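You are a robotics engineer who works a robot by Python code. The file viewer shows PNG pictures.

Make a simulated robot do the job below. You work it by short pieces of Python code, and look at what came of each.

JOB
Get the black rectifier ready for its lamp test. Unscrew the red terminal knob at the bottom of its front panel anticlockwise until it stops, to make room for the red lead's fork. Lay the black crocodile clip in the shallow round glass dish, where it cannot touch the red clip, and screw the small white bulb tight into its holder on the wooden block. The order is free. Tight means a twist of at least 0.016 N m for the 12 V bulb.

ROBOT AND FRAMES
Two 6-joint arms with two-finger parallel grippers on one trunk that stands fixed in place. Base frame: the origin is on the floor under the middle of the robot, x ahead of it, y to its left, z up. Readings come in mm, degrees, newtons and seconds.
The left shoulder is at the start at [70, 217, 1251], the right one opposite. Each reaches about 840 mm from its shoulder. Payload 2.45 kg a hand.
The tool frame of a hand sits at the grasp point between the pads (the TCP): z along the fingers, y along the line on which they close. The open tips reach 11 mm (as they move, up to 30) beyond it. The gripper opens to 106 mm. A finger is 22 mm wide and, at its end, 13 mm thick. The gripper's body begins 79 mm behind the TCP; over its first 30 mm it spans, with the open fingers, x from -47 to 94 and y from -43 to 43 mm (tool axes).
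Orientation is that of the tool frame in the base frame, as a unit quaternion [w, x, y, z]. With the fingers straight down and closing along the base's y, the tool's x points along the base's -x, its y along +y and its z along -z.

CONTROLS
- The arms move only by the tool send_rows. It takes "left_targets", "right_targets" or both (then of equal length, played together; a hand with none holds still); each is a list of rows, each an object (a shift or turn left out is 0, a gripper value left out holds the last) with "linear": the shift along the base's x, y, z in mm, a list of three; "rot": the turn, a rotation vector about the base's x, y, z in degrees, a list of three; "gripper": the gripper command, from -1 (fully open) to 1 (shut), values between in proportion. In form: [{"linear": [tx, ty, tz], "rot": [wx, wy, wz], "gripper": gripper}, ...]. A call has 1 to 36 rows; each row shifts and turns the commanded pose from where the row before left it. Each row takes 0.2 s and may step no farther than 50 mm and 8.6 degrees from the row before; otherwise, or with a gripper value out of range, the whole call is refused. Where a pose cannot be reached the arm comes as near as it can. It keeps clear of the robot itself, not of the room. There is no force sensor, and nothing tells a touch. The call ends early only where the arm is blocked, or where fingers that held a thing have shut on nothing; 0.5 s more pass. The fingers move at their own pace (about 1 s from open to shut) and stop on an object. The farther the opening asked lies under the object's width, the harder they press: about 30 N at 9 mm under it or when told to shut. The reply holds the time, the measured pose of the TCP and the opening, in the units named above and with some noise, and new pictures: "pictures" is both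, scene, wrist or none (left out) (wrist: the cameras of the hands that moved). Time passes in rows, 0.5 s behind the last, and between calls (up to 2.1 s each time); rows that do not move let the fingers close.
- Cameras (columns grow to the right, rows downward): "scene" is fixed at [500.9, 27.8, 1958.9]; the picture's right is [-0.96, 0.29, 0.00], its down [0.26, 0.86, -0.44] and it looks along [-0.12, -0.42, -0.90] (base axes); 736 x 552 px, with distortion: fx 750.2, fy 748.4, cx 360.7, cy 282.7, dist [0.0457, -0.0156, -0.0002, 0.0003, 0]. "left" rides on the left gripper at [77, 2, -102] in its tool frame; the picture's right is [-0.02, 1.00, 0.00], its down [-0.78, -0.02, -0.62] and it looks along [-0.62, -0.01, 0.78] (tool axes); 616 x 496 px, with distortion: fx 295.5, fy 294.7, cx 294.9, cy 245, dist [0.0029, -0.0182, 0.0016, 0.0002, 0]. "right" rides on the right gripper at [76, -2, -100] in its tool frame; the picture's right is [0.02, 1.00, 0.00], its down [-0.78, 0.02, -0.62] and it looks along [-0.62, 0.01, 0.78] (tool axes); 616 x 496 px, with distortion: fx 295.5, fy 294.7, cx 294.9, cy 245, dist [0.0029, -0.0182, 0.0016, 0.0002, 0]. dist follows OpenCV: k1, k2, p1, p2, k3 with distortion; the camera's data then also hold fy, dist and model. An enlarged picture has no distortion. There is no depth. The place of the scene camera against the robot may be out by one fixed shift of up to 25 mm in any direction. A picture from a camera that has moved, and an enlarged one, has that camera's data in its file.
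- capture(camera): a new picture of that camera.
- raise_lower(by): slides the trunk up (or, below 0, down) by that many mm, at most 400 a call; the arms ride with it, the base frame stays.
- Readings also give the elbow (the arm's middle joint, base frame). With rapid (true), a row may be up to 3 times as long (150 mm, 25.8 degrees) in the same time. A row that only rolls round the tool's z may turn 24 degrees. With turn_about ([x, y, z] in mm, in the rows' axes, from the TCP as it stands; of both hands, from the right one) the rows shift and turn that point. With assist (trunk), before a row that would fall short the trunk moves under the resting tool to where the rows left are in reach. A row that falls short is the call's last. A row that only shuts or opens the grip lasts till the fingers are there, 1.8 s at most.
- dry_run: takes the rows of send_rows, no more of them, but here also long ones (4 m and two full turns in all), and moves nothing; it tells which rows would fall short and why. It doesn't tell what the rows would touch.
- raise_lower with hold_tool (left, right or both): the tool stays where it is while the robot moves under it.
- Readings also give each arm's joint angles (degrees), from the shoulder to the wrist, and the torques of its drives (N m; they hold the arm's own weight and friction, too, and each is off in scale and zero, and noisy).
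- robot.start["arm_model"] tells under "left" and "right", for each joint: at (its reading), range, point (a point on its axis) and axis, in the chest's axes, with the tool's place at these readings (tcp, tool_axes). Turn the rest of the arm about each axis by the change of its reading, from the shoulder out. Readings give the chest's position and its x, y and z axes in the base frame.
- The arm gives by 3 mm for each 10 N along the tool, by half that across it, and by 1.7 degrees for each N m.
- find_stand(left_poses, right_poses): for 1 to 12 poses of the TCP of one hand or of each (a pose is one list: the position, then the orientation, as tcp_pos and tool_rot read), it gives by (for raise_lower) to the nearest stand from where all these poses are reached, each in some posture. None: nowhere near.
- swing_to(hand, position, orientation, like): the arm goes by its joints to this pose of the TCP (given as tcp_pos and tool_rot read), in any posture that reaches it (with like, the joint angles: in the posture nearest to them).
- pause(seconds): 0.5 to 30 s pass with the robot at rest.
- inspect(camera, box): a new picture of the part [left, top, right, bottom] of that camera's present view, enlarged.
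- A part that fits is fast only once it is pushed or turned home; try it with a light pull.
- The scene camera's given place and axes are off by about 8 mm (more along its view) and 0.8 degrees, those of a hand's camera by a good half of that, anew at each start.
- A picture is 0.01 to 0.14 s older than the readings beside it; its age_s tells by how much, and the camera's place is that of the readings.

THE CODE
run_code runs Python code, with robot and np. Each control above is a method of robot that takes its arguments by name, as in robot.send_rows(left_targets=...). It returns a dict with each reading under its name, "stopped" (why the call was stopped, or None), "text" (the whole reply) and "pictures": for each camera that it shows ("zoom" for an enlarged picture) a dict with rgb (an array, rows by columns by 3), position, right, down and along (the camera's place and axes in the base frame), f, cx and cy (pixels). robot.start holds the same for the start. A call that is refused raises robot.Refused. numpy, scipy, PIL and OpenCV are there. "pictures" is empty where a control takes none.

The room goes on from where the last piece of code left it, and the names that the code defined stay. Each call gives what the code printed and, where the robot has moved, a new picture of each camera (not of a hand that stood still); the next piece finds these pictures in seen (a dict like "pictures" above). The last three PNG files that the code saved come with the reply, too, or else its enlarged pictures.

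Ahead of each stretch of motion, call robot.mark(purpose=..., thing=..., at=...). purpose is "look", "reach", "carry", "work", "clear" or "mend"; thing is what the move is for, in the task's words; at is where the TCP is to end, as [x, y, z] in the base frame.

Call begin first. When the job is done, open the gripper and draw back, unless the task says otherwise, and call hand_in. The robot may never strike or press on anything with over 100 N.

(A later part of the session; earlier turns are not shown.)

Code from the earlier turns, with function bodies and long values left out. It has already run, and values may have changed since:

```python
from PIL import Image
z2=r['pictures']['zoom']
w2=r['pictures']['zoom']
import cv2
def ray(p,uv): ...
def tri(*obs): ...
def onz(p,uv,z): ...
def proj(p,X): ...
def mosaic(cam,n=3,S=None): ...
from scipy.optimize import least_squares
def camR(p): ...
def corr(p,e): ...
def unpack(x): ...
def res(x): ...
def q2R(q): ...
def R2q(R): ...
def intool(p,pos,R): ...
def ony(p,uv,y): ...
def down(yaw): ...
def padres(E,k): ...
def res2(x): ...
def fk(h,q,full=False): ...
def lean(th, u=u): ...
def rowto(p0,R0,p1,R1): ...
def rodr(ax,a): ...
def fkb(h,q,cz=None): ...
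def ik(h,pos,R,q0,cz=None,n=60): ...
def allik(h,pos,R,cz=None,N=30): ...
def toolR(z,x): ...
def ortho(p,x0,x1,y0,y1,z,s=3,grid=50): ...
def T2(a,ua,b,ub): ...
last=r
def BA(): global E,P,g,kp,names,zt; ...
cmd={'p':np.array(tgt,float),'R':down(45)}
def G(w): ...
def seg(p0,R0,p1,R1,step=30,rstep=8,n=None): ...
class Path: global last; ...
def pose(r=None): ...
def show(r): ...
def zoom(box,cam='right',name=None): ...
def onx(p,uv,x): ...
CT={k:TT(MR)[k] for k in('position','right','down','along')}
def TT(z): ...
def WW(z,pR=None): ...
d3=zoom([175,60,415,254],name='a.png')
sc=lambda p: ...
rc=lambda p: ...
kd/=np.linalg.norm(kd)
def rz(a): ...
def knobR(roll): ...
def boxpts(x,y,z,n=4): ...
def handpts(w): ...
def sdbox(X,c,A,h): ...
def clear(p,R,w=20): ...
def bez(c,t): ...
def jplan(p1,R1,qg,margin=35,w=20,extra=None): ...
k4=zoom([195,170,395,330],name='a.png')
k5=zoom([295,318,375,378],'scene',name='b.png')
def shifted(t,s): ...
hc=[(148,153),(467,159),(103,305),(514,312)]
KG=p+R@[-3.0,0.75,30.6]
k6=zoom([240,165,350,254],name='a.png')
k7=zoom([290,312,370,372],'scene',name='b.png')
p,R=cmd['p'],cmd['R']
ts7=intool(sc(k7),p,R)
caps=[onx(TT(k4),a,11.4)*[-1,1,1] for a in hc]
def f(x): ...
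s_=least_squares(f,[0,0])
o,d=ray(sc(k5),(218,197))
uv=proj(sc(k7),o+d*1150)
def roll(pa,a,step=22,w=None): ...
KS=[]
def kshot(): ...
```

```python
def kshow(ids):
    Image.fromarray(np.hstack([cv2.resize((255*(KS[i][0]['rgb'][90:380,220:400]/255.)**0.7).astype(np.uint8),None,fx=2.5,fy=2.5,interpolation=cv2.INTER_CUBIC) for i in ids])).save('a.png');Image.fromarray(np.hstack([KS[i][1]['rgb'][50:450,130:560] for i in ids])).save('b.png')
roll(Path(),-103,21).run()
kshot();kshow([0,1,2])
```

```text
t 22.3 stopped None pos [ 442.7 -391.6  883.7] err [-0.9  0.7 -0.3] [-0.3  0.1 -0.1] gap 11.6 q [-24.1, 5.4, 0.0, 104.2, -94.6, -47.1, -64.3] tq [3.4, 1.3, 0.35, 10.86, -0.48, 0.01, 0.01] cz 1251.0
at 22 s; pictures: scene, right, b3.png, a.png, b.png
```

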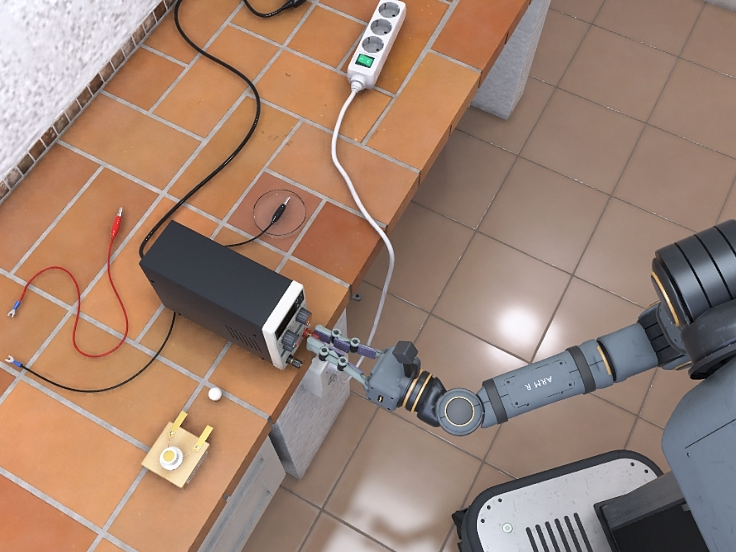

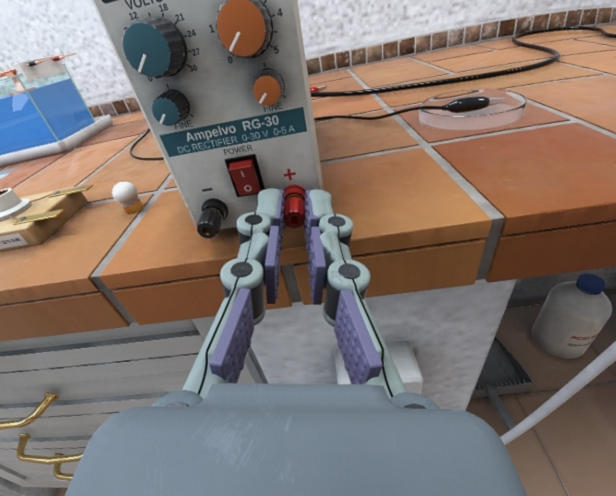

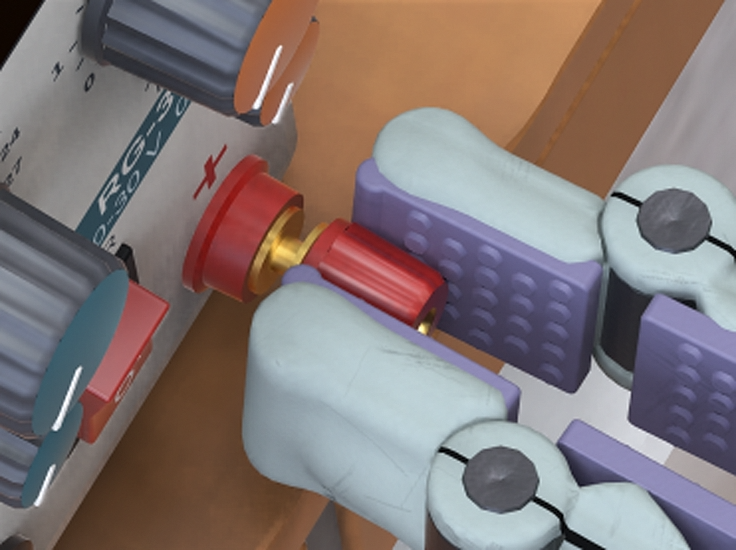

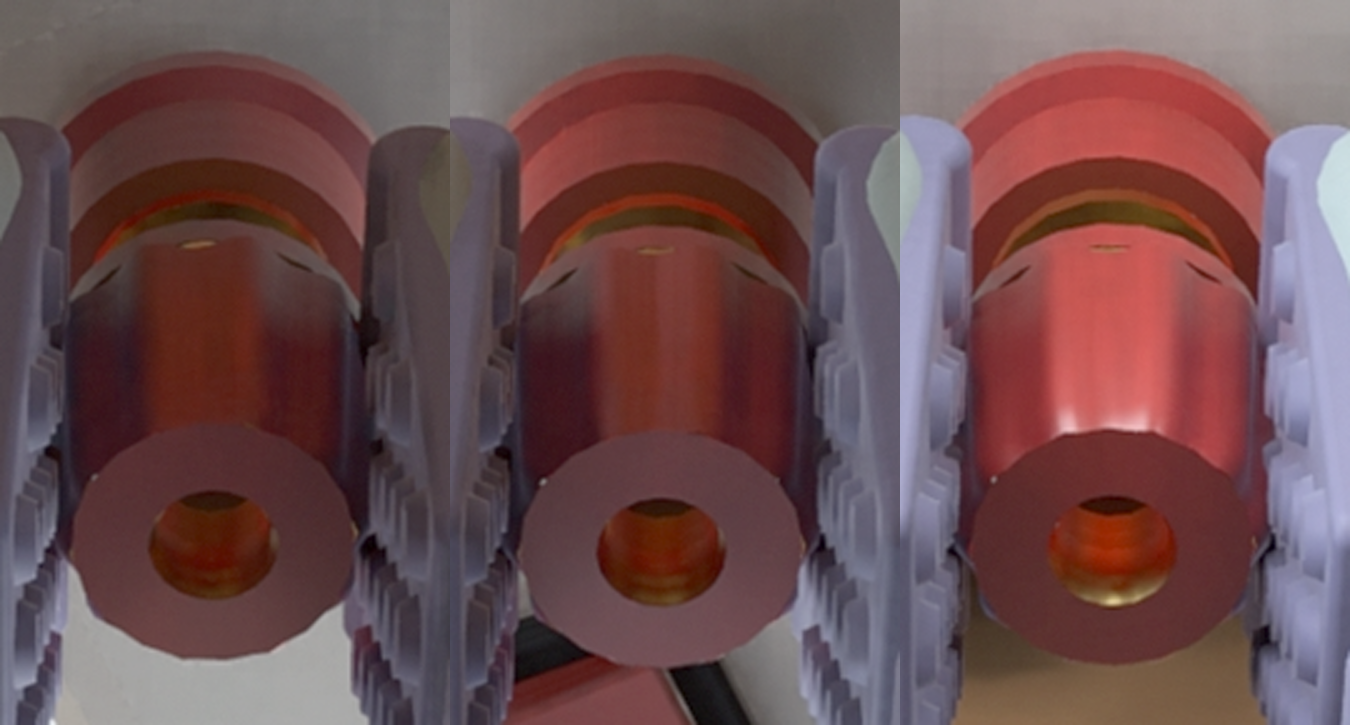

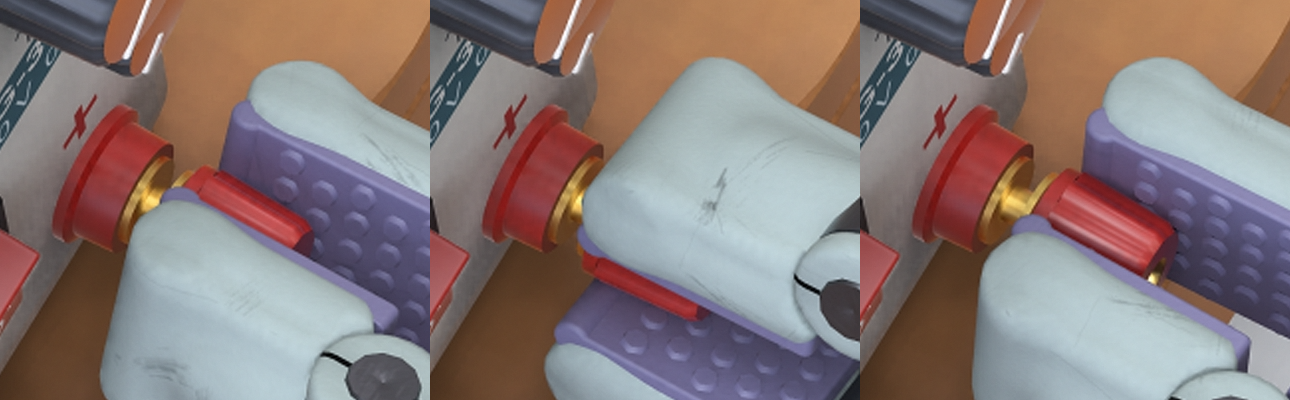

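```python
bs=zoom([85,165,165,230]);ds=zoom([405,65,535,170]);hs=zoom([0,170,100,250])
roll(Path(),-98,20).run()
kshot();kshow([0,2,3])
Image.fromarray(np.hstack([bs['rgb'],ds['rgb'],hs['rgb']])).save('c.png')
```

```text
t 23.9 stopped None pos [ 444.  -392.6  883.9] err [ 0.4 -0.3 -0.1] [ 0.1  0.1 -0.2] gap 11.6 q [-24.2, 5.2, 0.0, 104.6, -94.1, -47.1, -162.9] tq [5.86, 2.52, 0.38, 15.13, -1.07, -0.26, 0.03] cz 1250.6
at 24 s; pictures: scene, right, a.png, b.png, c.png
```

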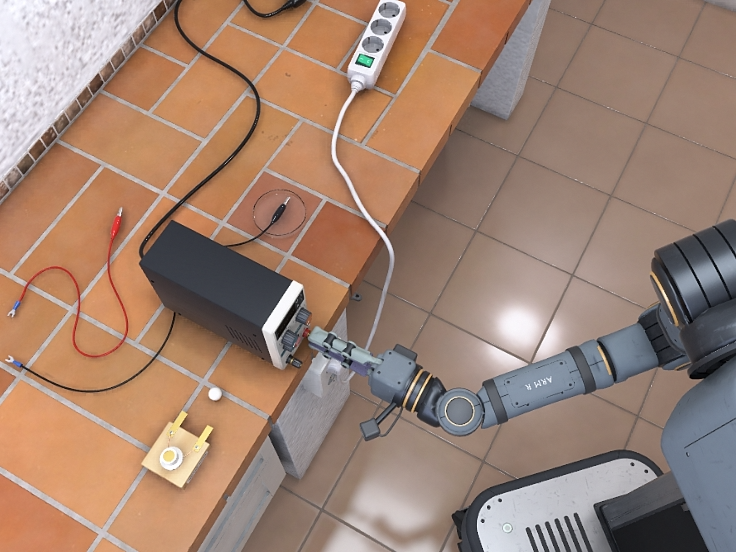

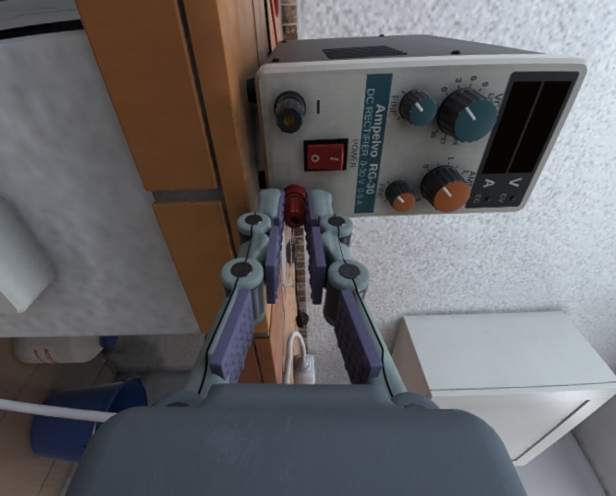

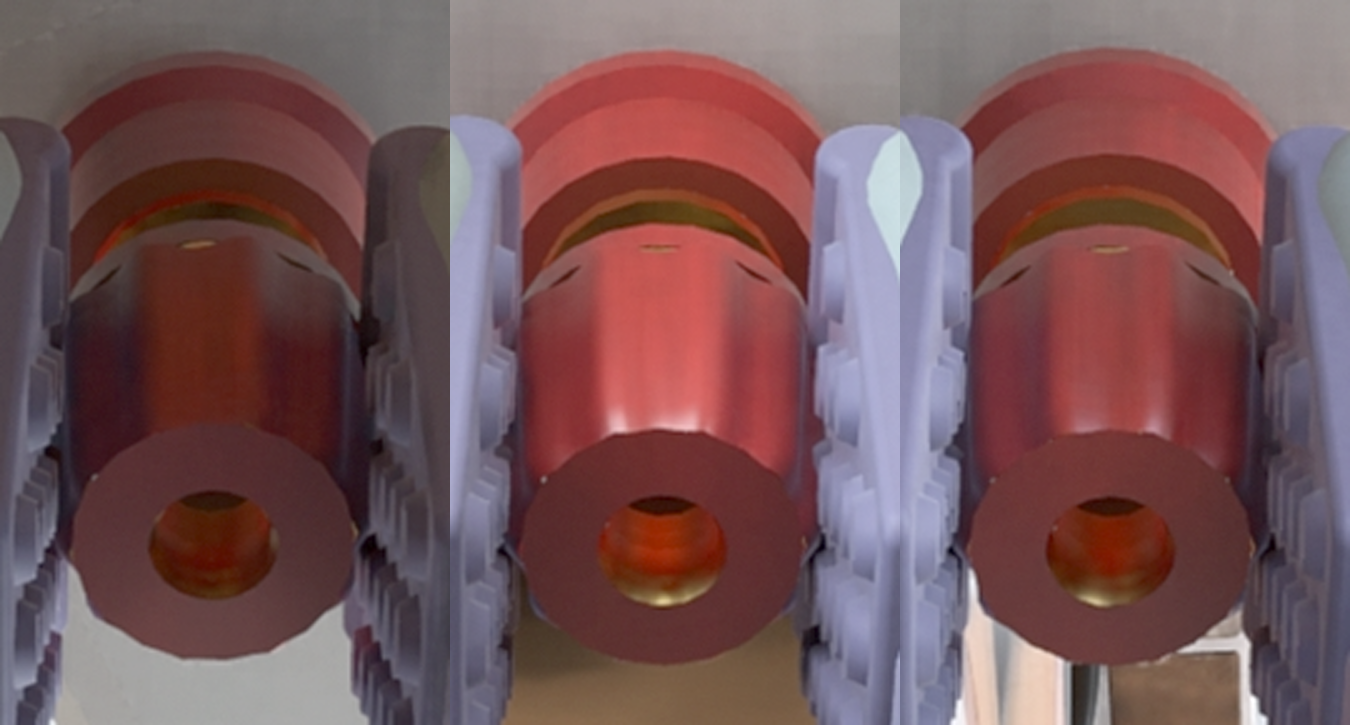

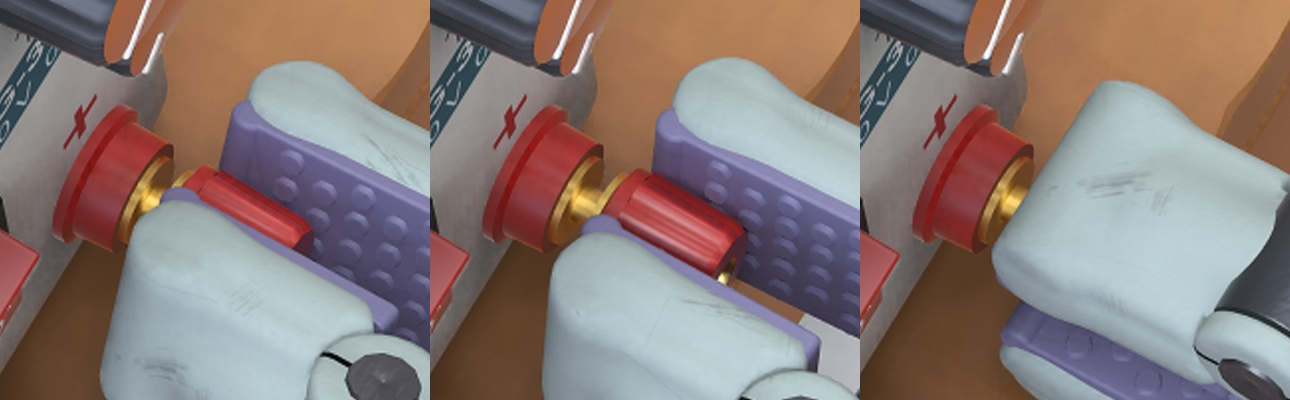

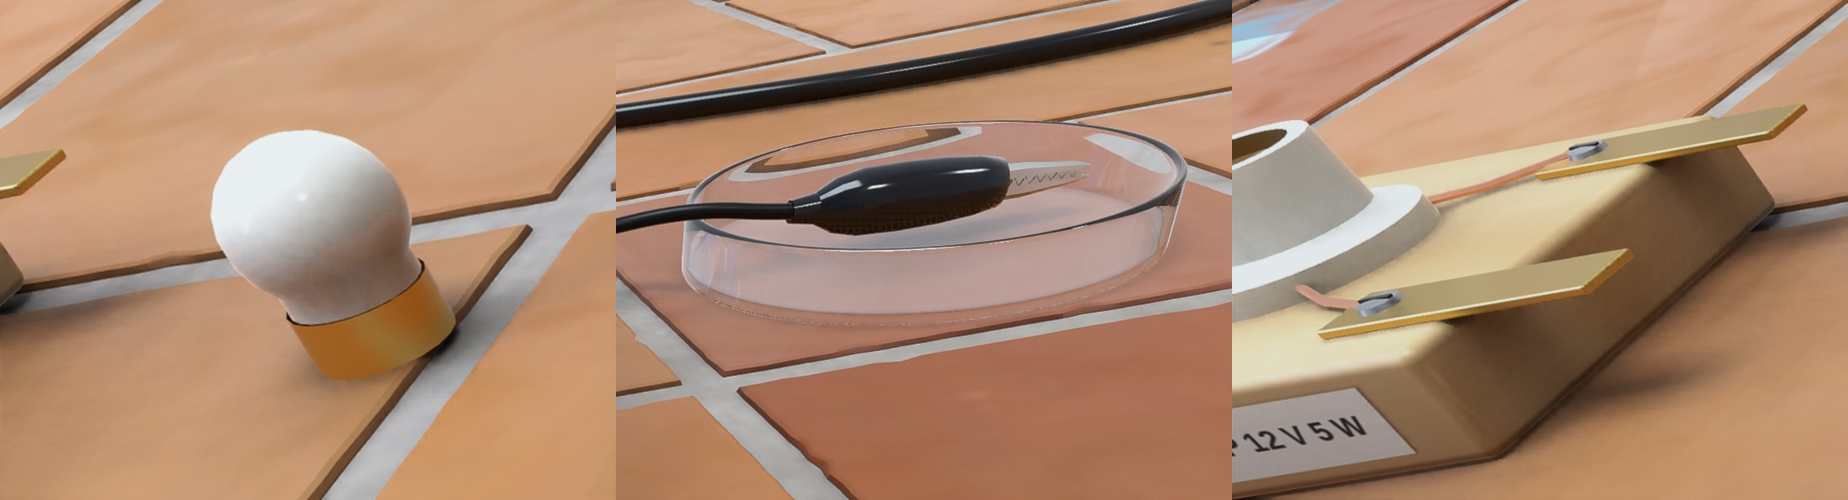

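```python
e1_=zoom([185,140,305,237],name='a.png')
cz_=zoom([245,185,315,238],'scene',name='b.png')
for nm,uv in [('tip',(1087,172)),('tail',(792,211))]:
    for z in (862,866,870,874): 
        X=onz(rc(ds),uv,z);print(nm,X,proj(sc(cz_),X))
print('bulb',tri((rc(bs),(310,222)),(sc(z2),(482,86))),tri((rc(bs),(310,222)),(rc(w2),(119,134))))
print('screws',tri((rc(hs),(354,148)),(sc(z2),(282,263))),tri((rc(hs),(148,299)),(sc(z2),(399,331))))
print(onz(TT(seen['right']),(221,190),25),onz(TT(seen['right']),(238,290),25))
```

```text
tip [ 354.1 -698.1  862. ] [ 921.4 -129.9]
tip [ 354.3 -683.6  866. ] [943.4 -71. ]
tip [ 354.5 -669.   870. ] [965.7 -11.3]
tip [ 354.6 -654.4  874. ] [988.3  49.4]
tail [ 389.1 -671.9  862. ] [756.3  52.2]
tail [ 387.9 -658.3  866. ] [783.9 105.8]
tail [ 386.6 -644.8  870. ] [811.8 160.2]
tail [ 385.4 -631.3  874. ] [840.2 215.4]
bulb (array([ 623. , -368.4,  875.4]), [np.float64(0.404690392339198), np.float64(0.40469039233915044)]) (array([ 620.5, -368.2,  876.4]), [np.float64(0.17649428088029787), np.float64(0.17649428088047378)])
screws (array([ 693.5, -329.2,  879.2]), [np.float64(0.8478849240808666), np.float64(0.8478849240809015)]) (array([ 662.9, -298.5,  879.2]), [np.float64(1.0816572355320888), np.float64(1.0816572355321503)])
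[ 12.3 -36.8  25. ] [-59.4 -35.   25. ]
at 24 s; pictures: a.png, b.png
```

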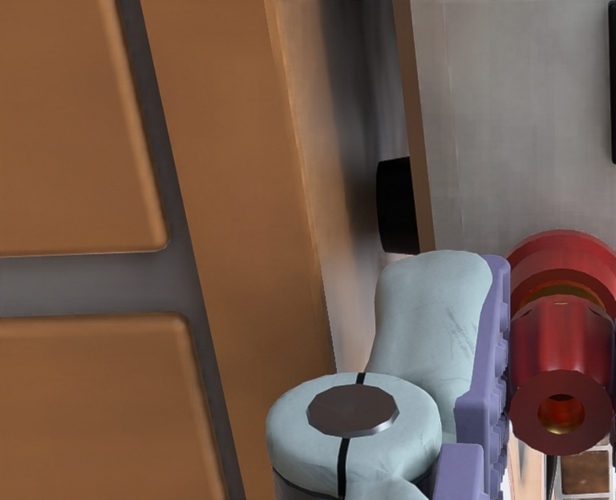

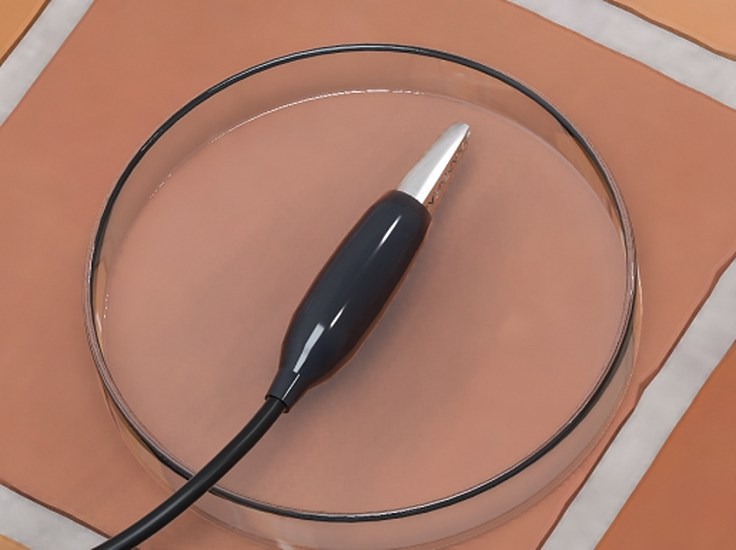

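```python
print('tip',tri((rc(ds),(1087-616,172)),(sc(cz_),(464,127))),tri((rc(d3),(261,118)),(sc(cz_),(464,127))))
print('tail',tri((rc(ds),(792-616,211)),(sc(cz_),(277,403))),tri((rc(d3),(269,362)),(sc(cz_),(277,403))))
rim=[(sc(cz_),[(91,280),(370,47),(634,280),(350,517)]),(rc(ds),[(692-616,205),(1000-616,123),(1185-616,170),(880-616,248)]),(rc(d3),[(91,250),(265,72),(447,240)])]
def f(x): return [np.linalg.norm(onz(p,uv,x[2])[:2]-x[:2])-x[3] for p,l in rim for uv in l]
s_=least_squares(f,[460,-646,866,43]);print(s_.x,s_.fun)
for z in (22,26,30): print(onz(TT(e1_),(271,0),z),onz(TT(e1_),(333,370),z))
```

```text
tip (array([ 439.1, -666.4,  869.5]), [np.float64(0.7324119685414259), np.float64(0.7324119685415099)]) (array([ 438. , -667.8,  867.6]), [np.float64(0.24567637726235064), np.float64(0.24567637726231287)])
tail (array([ 479.2, -623.4,  873.1]), [np.float64(0.3059133149537641), np.float64(0.30591331495378954)]) (array([ 478.7, -625.1,  870.5]), [np.float64(0.23440345045023597), np.float64(0.2344034504500315)])
[ 461.  -641.9  873.9   42.6] [-0.2 -0.2  0.6  0.7  1.  -1.  -1.2 -1.6 -0.4  2.2  0.1]
[ 38.4 -25.6  22. ] [  1.9 -22.9  22. ]
[ 37.  -26.3  26. ] [ -0.6 -23.5  26. ]
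[ 35.7 -27.1  30. ] [ -3.1 -24.1  30. ]
at 24 s; pictures: none, as the robot has not moved
```

```python
ds2=zoom([250,222,334,290])
im=np.rot90(ds2['rgb'],1)
Image.fromarray(cv2.resize(np.ascontiguousarray(im[170:450]),None,fx=3,fy=3,interpolation=cv2.INTER_CUBIC)).save('a.png')
Image.fromarray(cv2.resize(ds['rgb'][80:380],None,fx=2.5,fy=2.5,interpolation=cv2.INTER_CUBIC)).save('b.png')
```

```text
at 24 s; pictures: a.png, b.png
```

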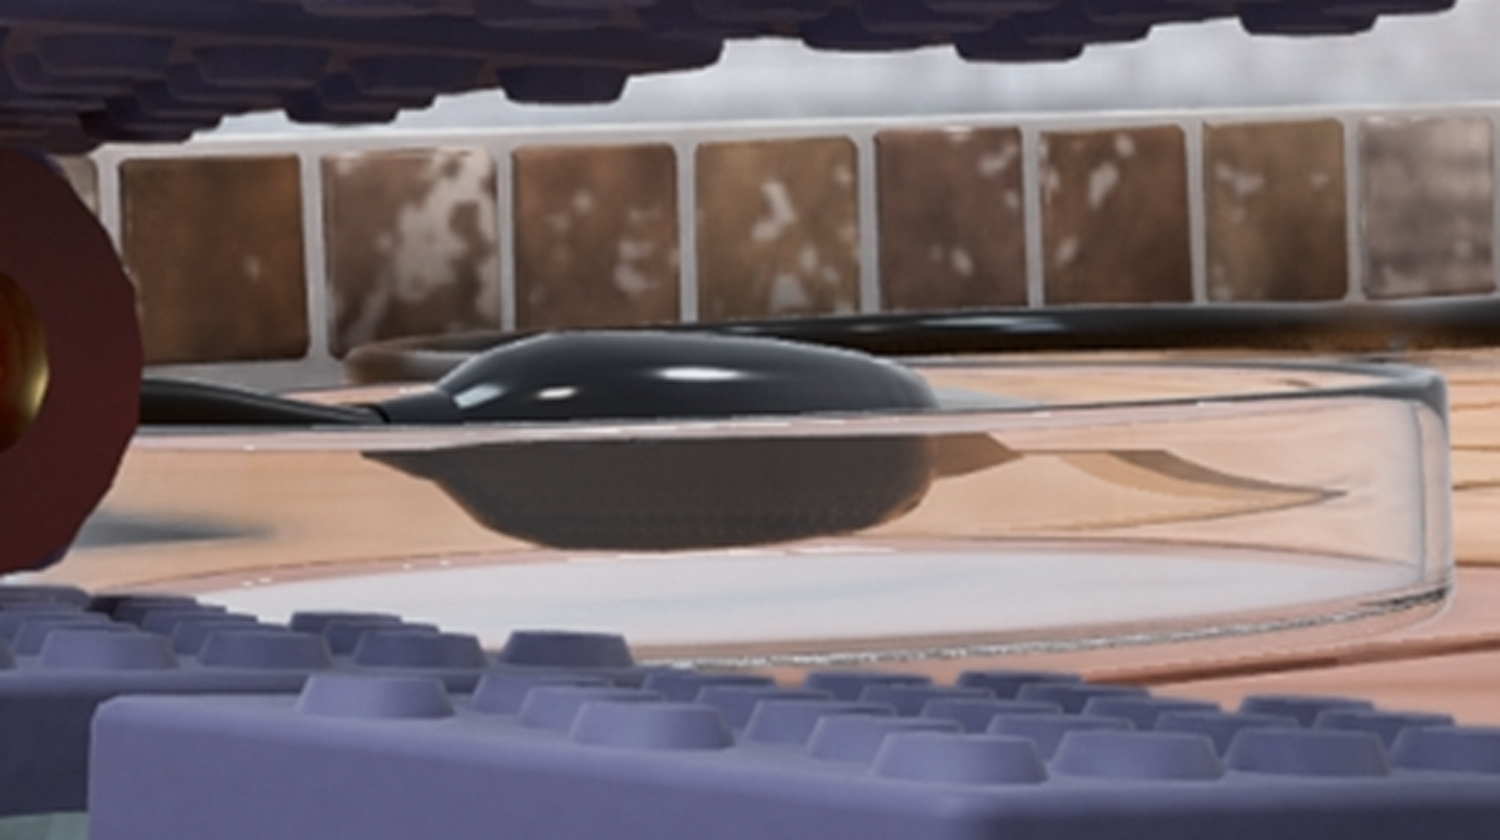

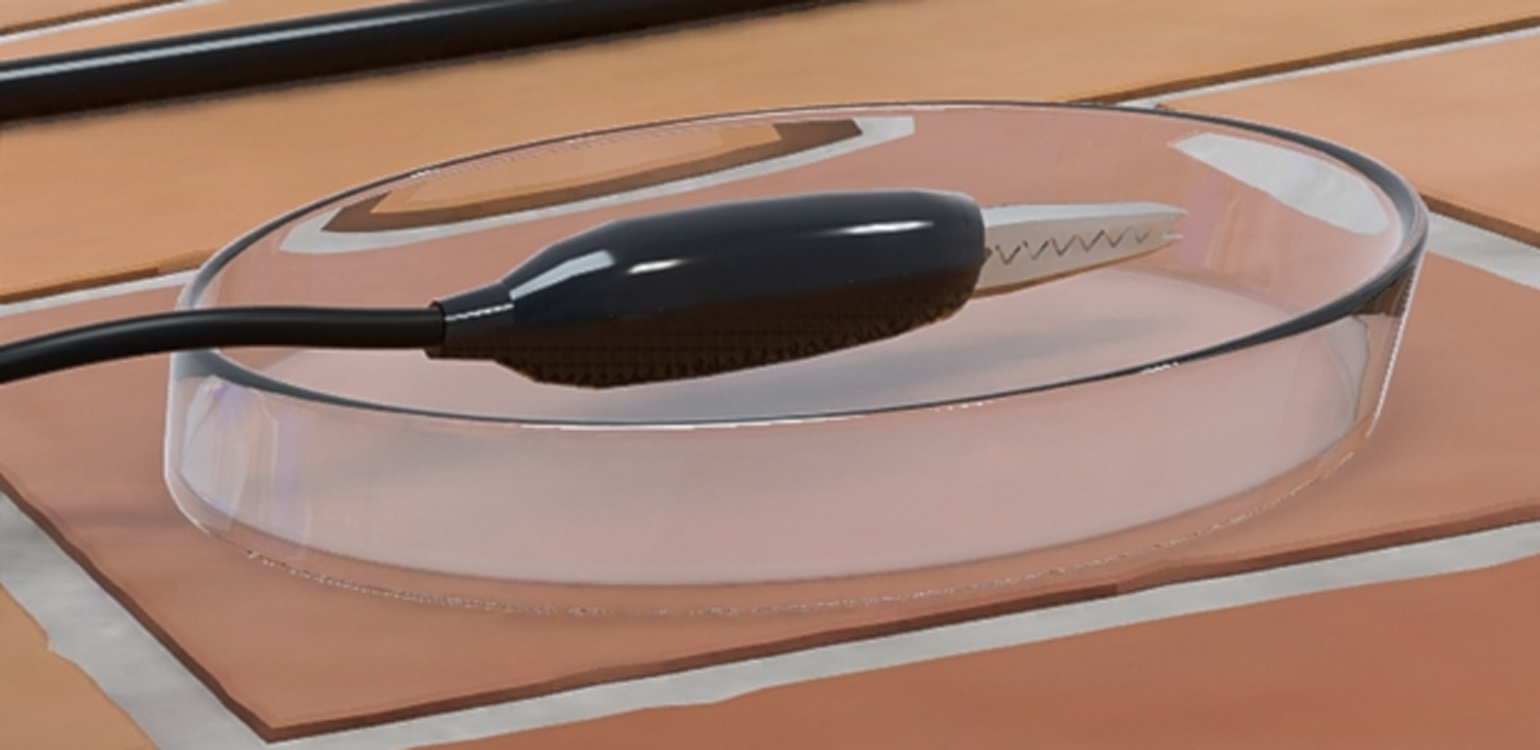

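```python
clipref=cz_
pa_=Path().grip(17).to(cmd['p']-kd*2.5,n=1);roll(pa_,324,23.5).wait(1).grip(8.5)
print(pa_.joints()[-1]);pa_.run()
kshot()
roll(Path(),-90,18).run()
kshot();kshow([3,4,5])
```

```text
[-24.2   4.7   0.  104.4 -95.  -46.8 161.5   0. ]
t 28.6 stopped None pos [ 441.7 -392.2  884. ] err [-0.2 -1.6 -0. ] [-0.2 -0.1 -0.1] gap 11.6 q [-24.4, 5.1, 0.0, 104.4, -95.1, -47.1, 162.1] tq [5.32, 3.07, 0.34, 12.9, -0.78, -0.43, 0.04] cz 1250.2
t 30.5 stopped None pos [ 442.4 -391.3  884.4] err [ 0.5 -0.7  0.4] [-0.2  0.1  0.1] gap 11.6 q [-24.4, 5.1, 0.0, 104.6, -94.9, -47.0, 71.7] tq [4.0, 3.39, 0.29, 13.56, -0.8, -0.65, 0.0] cz 1250.2
at 30 s; pictures: scene, right, b6.png, a.png, b.png
```

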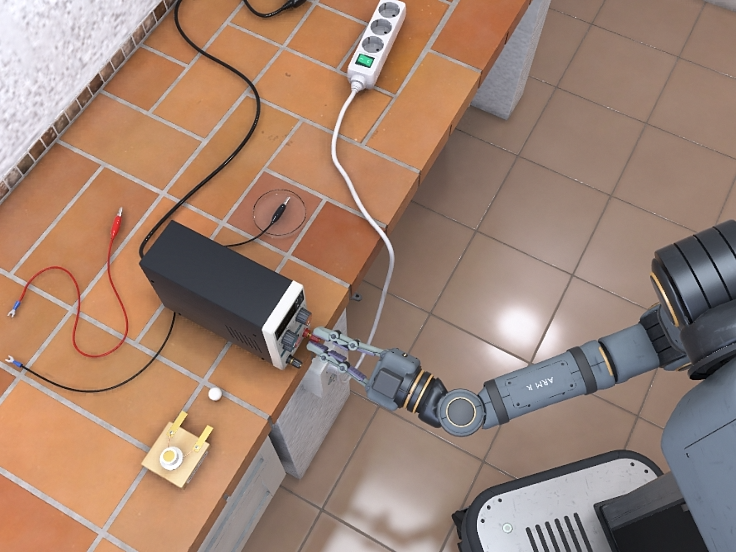

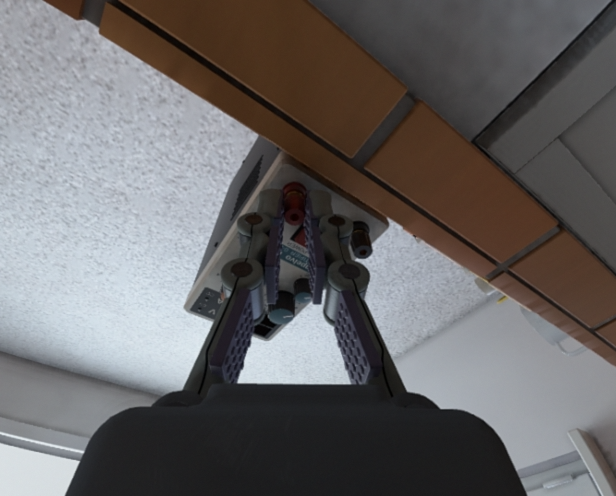

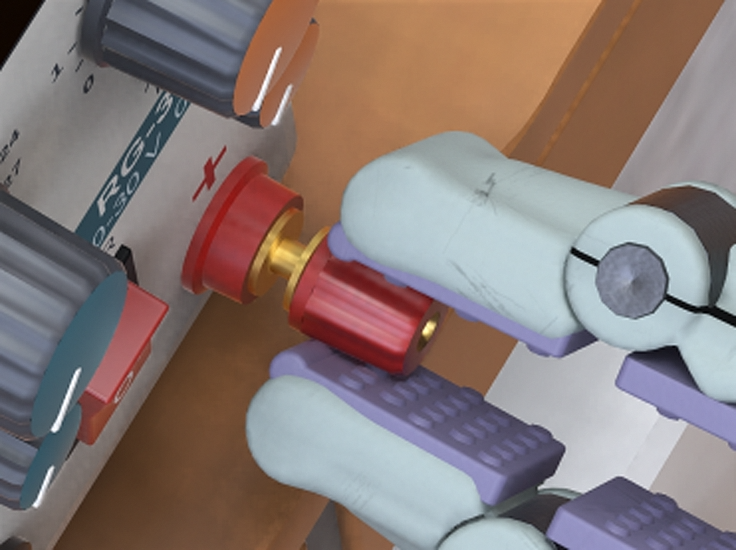

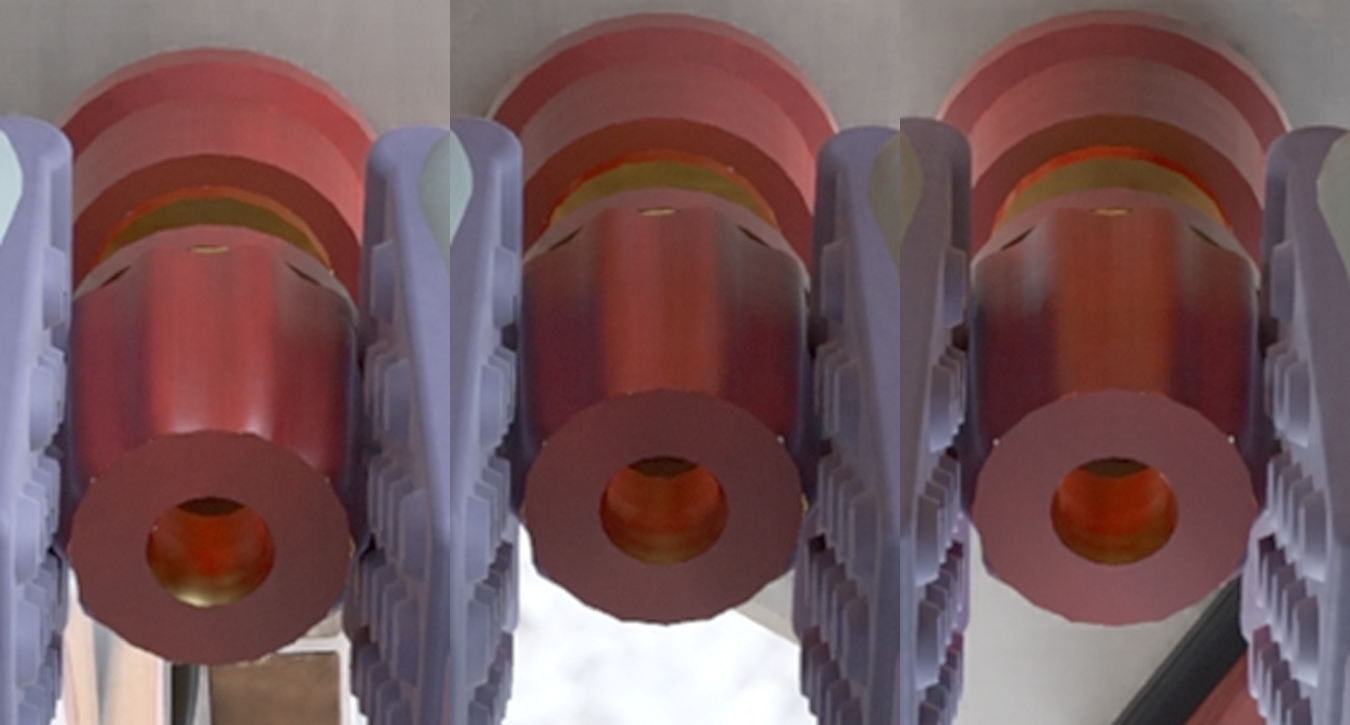

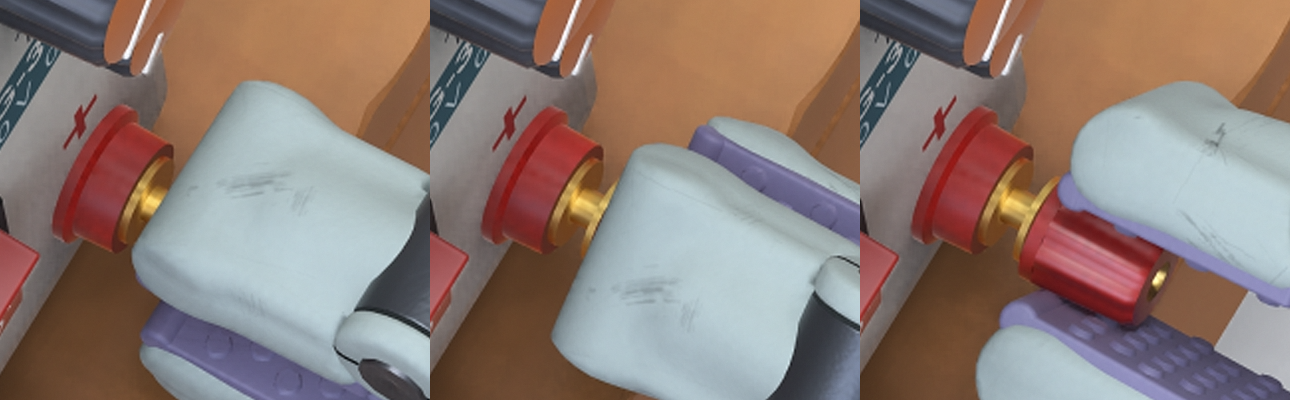

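```python
roll(Path(),-90,18).run()
kshot();kshow([4,5,6])
```

```text
t 32.1 stopped None pos [ 442.3 -391.1  882.9] err [ 0.4 -0.5 -1.1] [ 0.2 -0.1  0.3] gap 11.6 q [-24.5, 5.1, 0.0, 104.6, -94.7, -46.7, -18.0] tq [4.78, 3.13, 0.31, 13.31, -0.92, -0.73, -0.01] cz 1250.2
at 32 s; pictures: scene, right, b7.png, a.png, b.png
```

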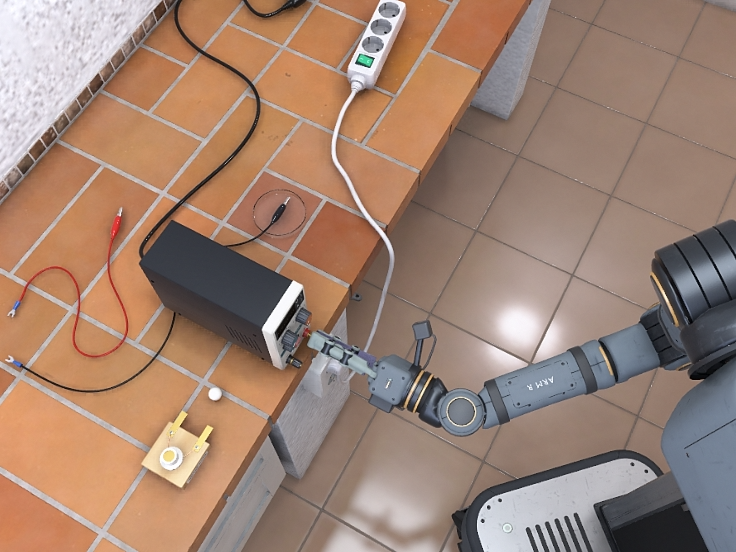

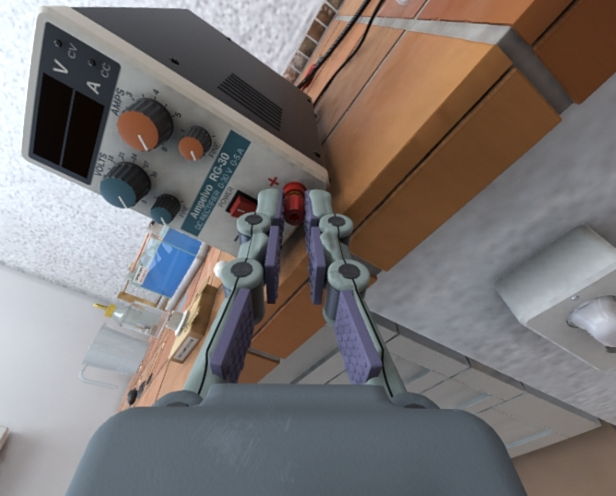

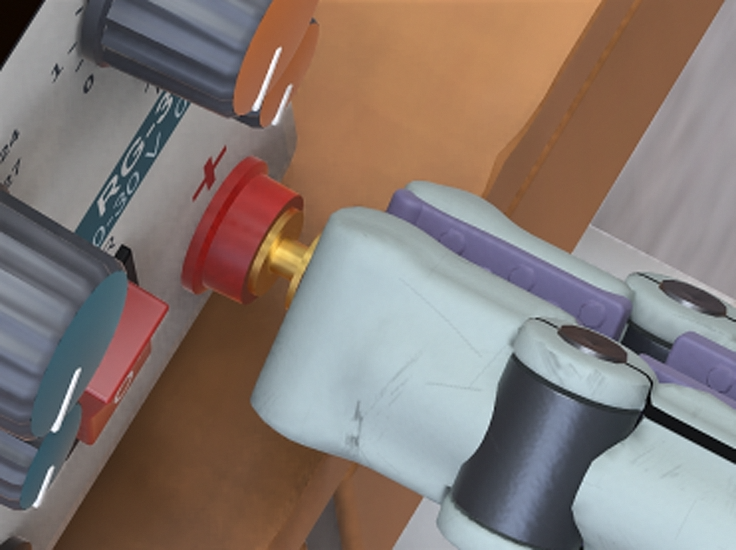

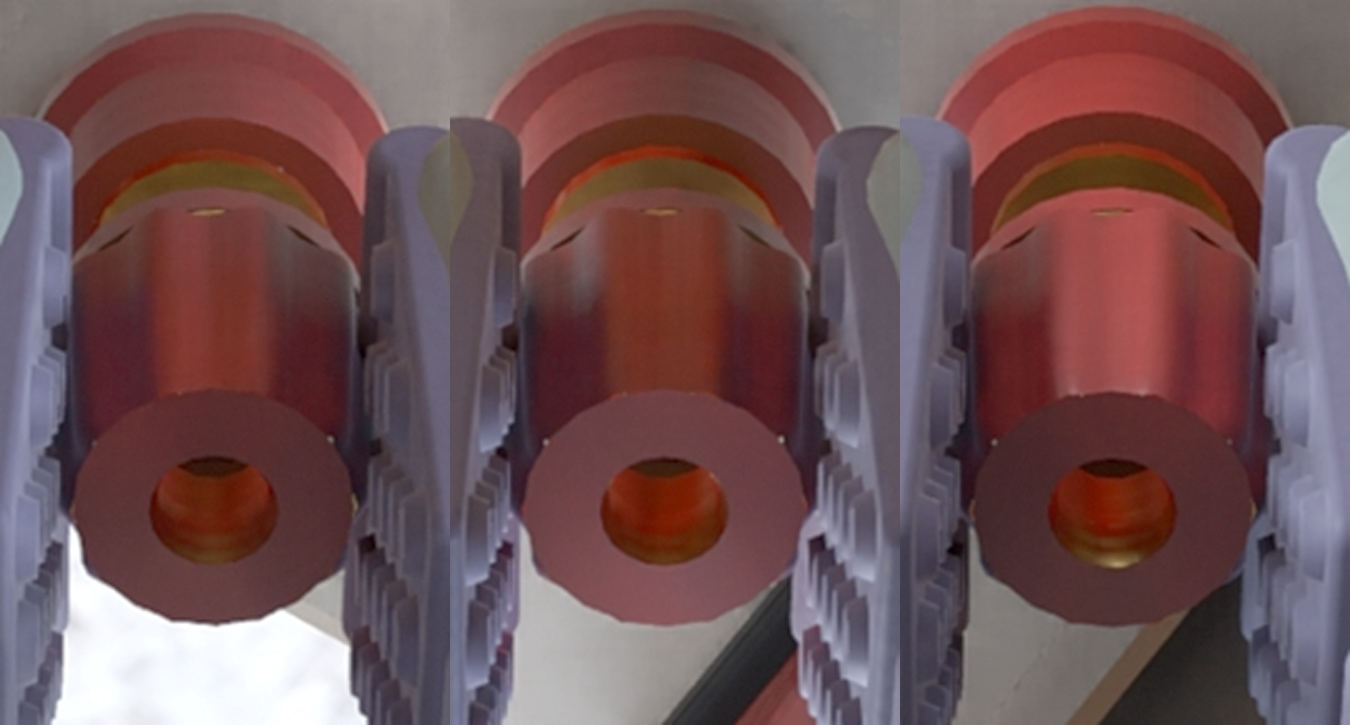

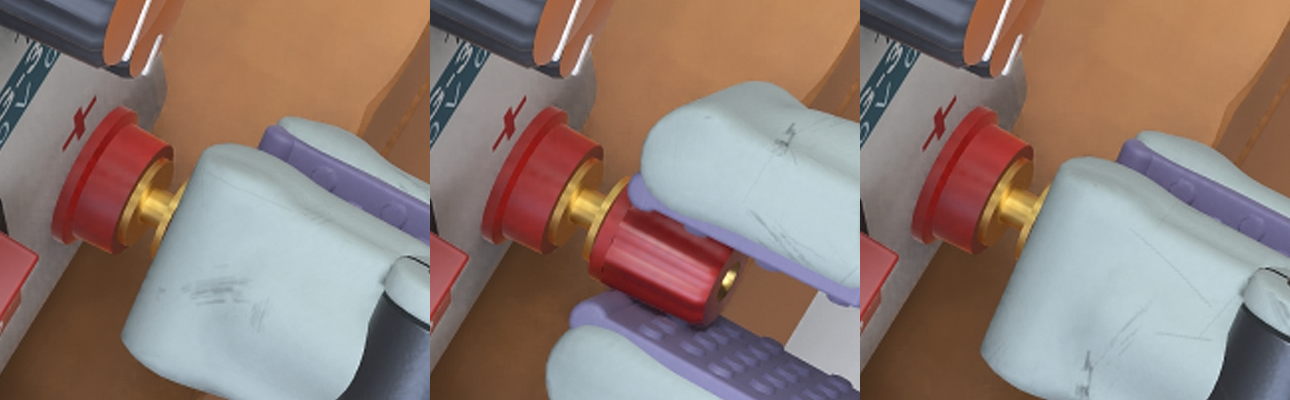

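```python
hs2=zoom([140,250,250,340])
roll(Path(),-90,18).run()
kshot();kshow([5,6,7])
```

```text
t 33.8 stopped None pos [ 442.9 -390.3  884.8] err [1.  0.3 0.8] [ 0.2  0.1 -0. ] gap 11.7 q [-24.4, 4.9, 0.0, 104.8, -94.4, -47.0, -108.7] tq [4.18, 3.22, 0.34, 13.54, -0.83, -0.54, -0.01] cz 1250.2
at 34 s; pictures: scene, right, b8.png, a.png, b.png
```

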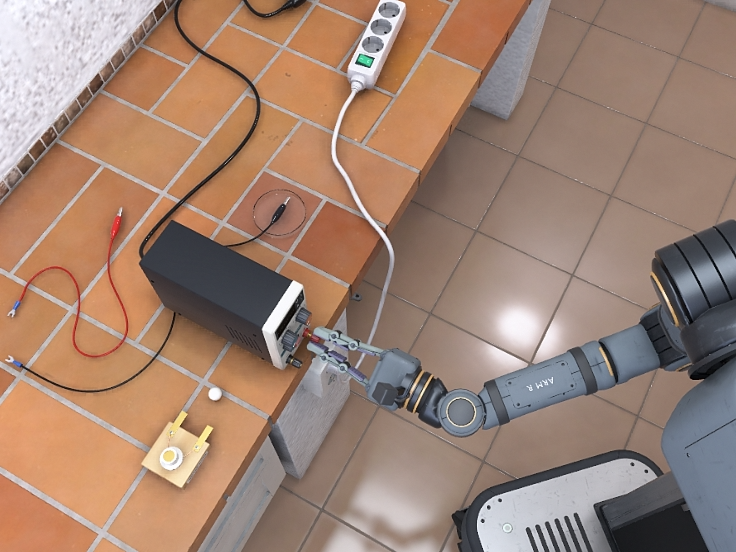

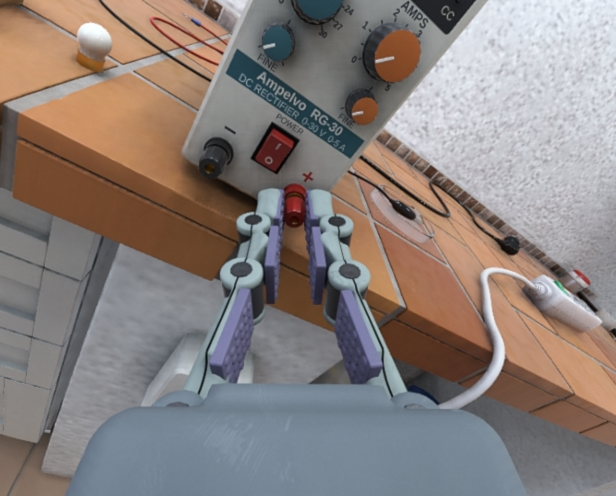

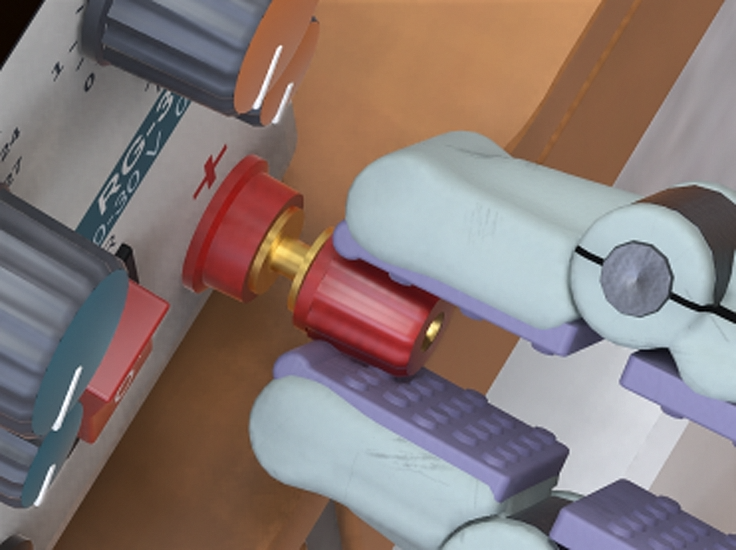

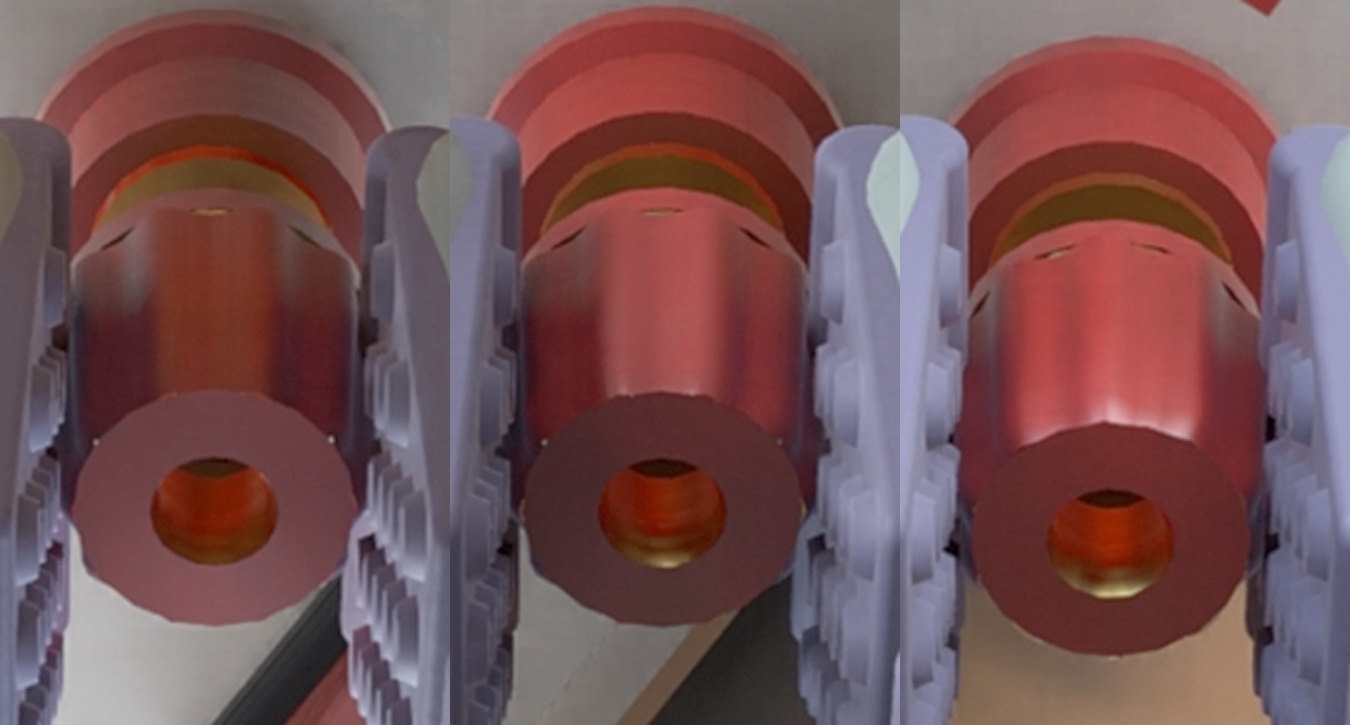

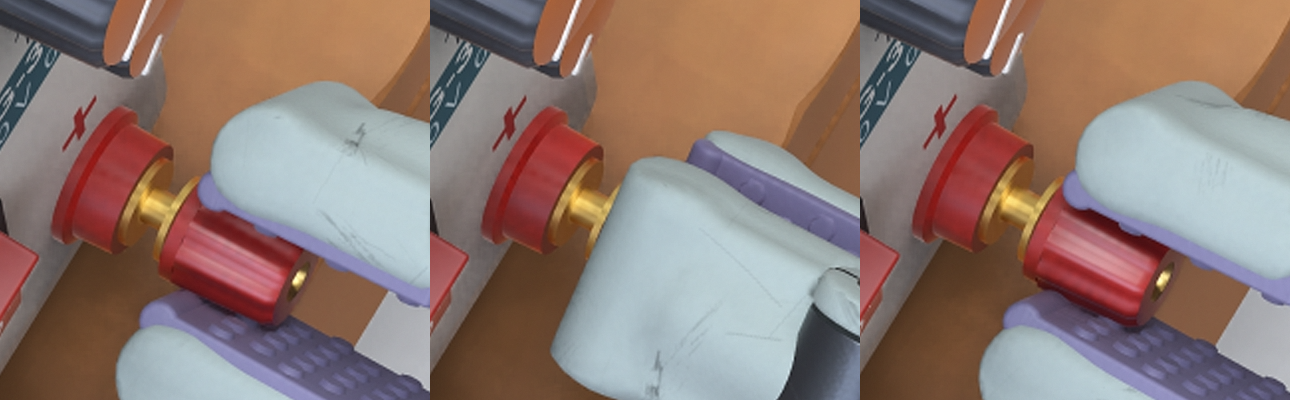

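```python
bs2=zoom([55,12,135,77])
roll(Path(),-14,7).run()
kshot();kshow([6,7,8])
Image.fromarray(np.hstack([cv2.resize(KS[i][1]['rgb'][200:400,240:470],None,fx=3,fy=3,interpolation=cv2.INTER_CUBIC) for i in (7,8)])).save('b.png')
Image.fromarray(np.hstack([bs2['rgb'],hs2['rgb']])).save('c.png')
```

```text
t 34.9 stopped None pos [ 443.  -390.3  884.7] err [1.1 0.3 0.7] [ 0.  -0.   0.1] gap 11.7 q [-24.5, 5.1, 0.0, 104.8, -94.6, -46.9, -122.5] tq [3.68, 2.4, 0.44, 13.29, -0.72, -0.69, 0.03] cz 1250.2
at 35 s; pictures: scene, right, a.png, b.png, c.png
```

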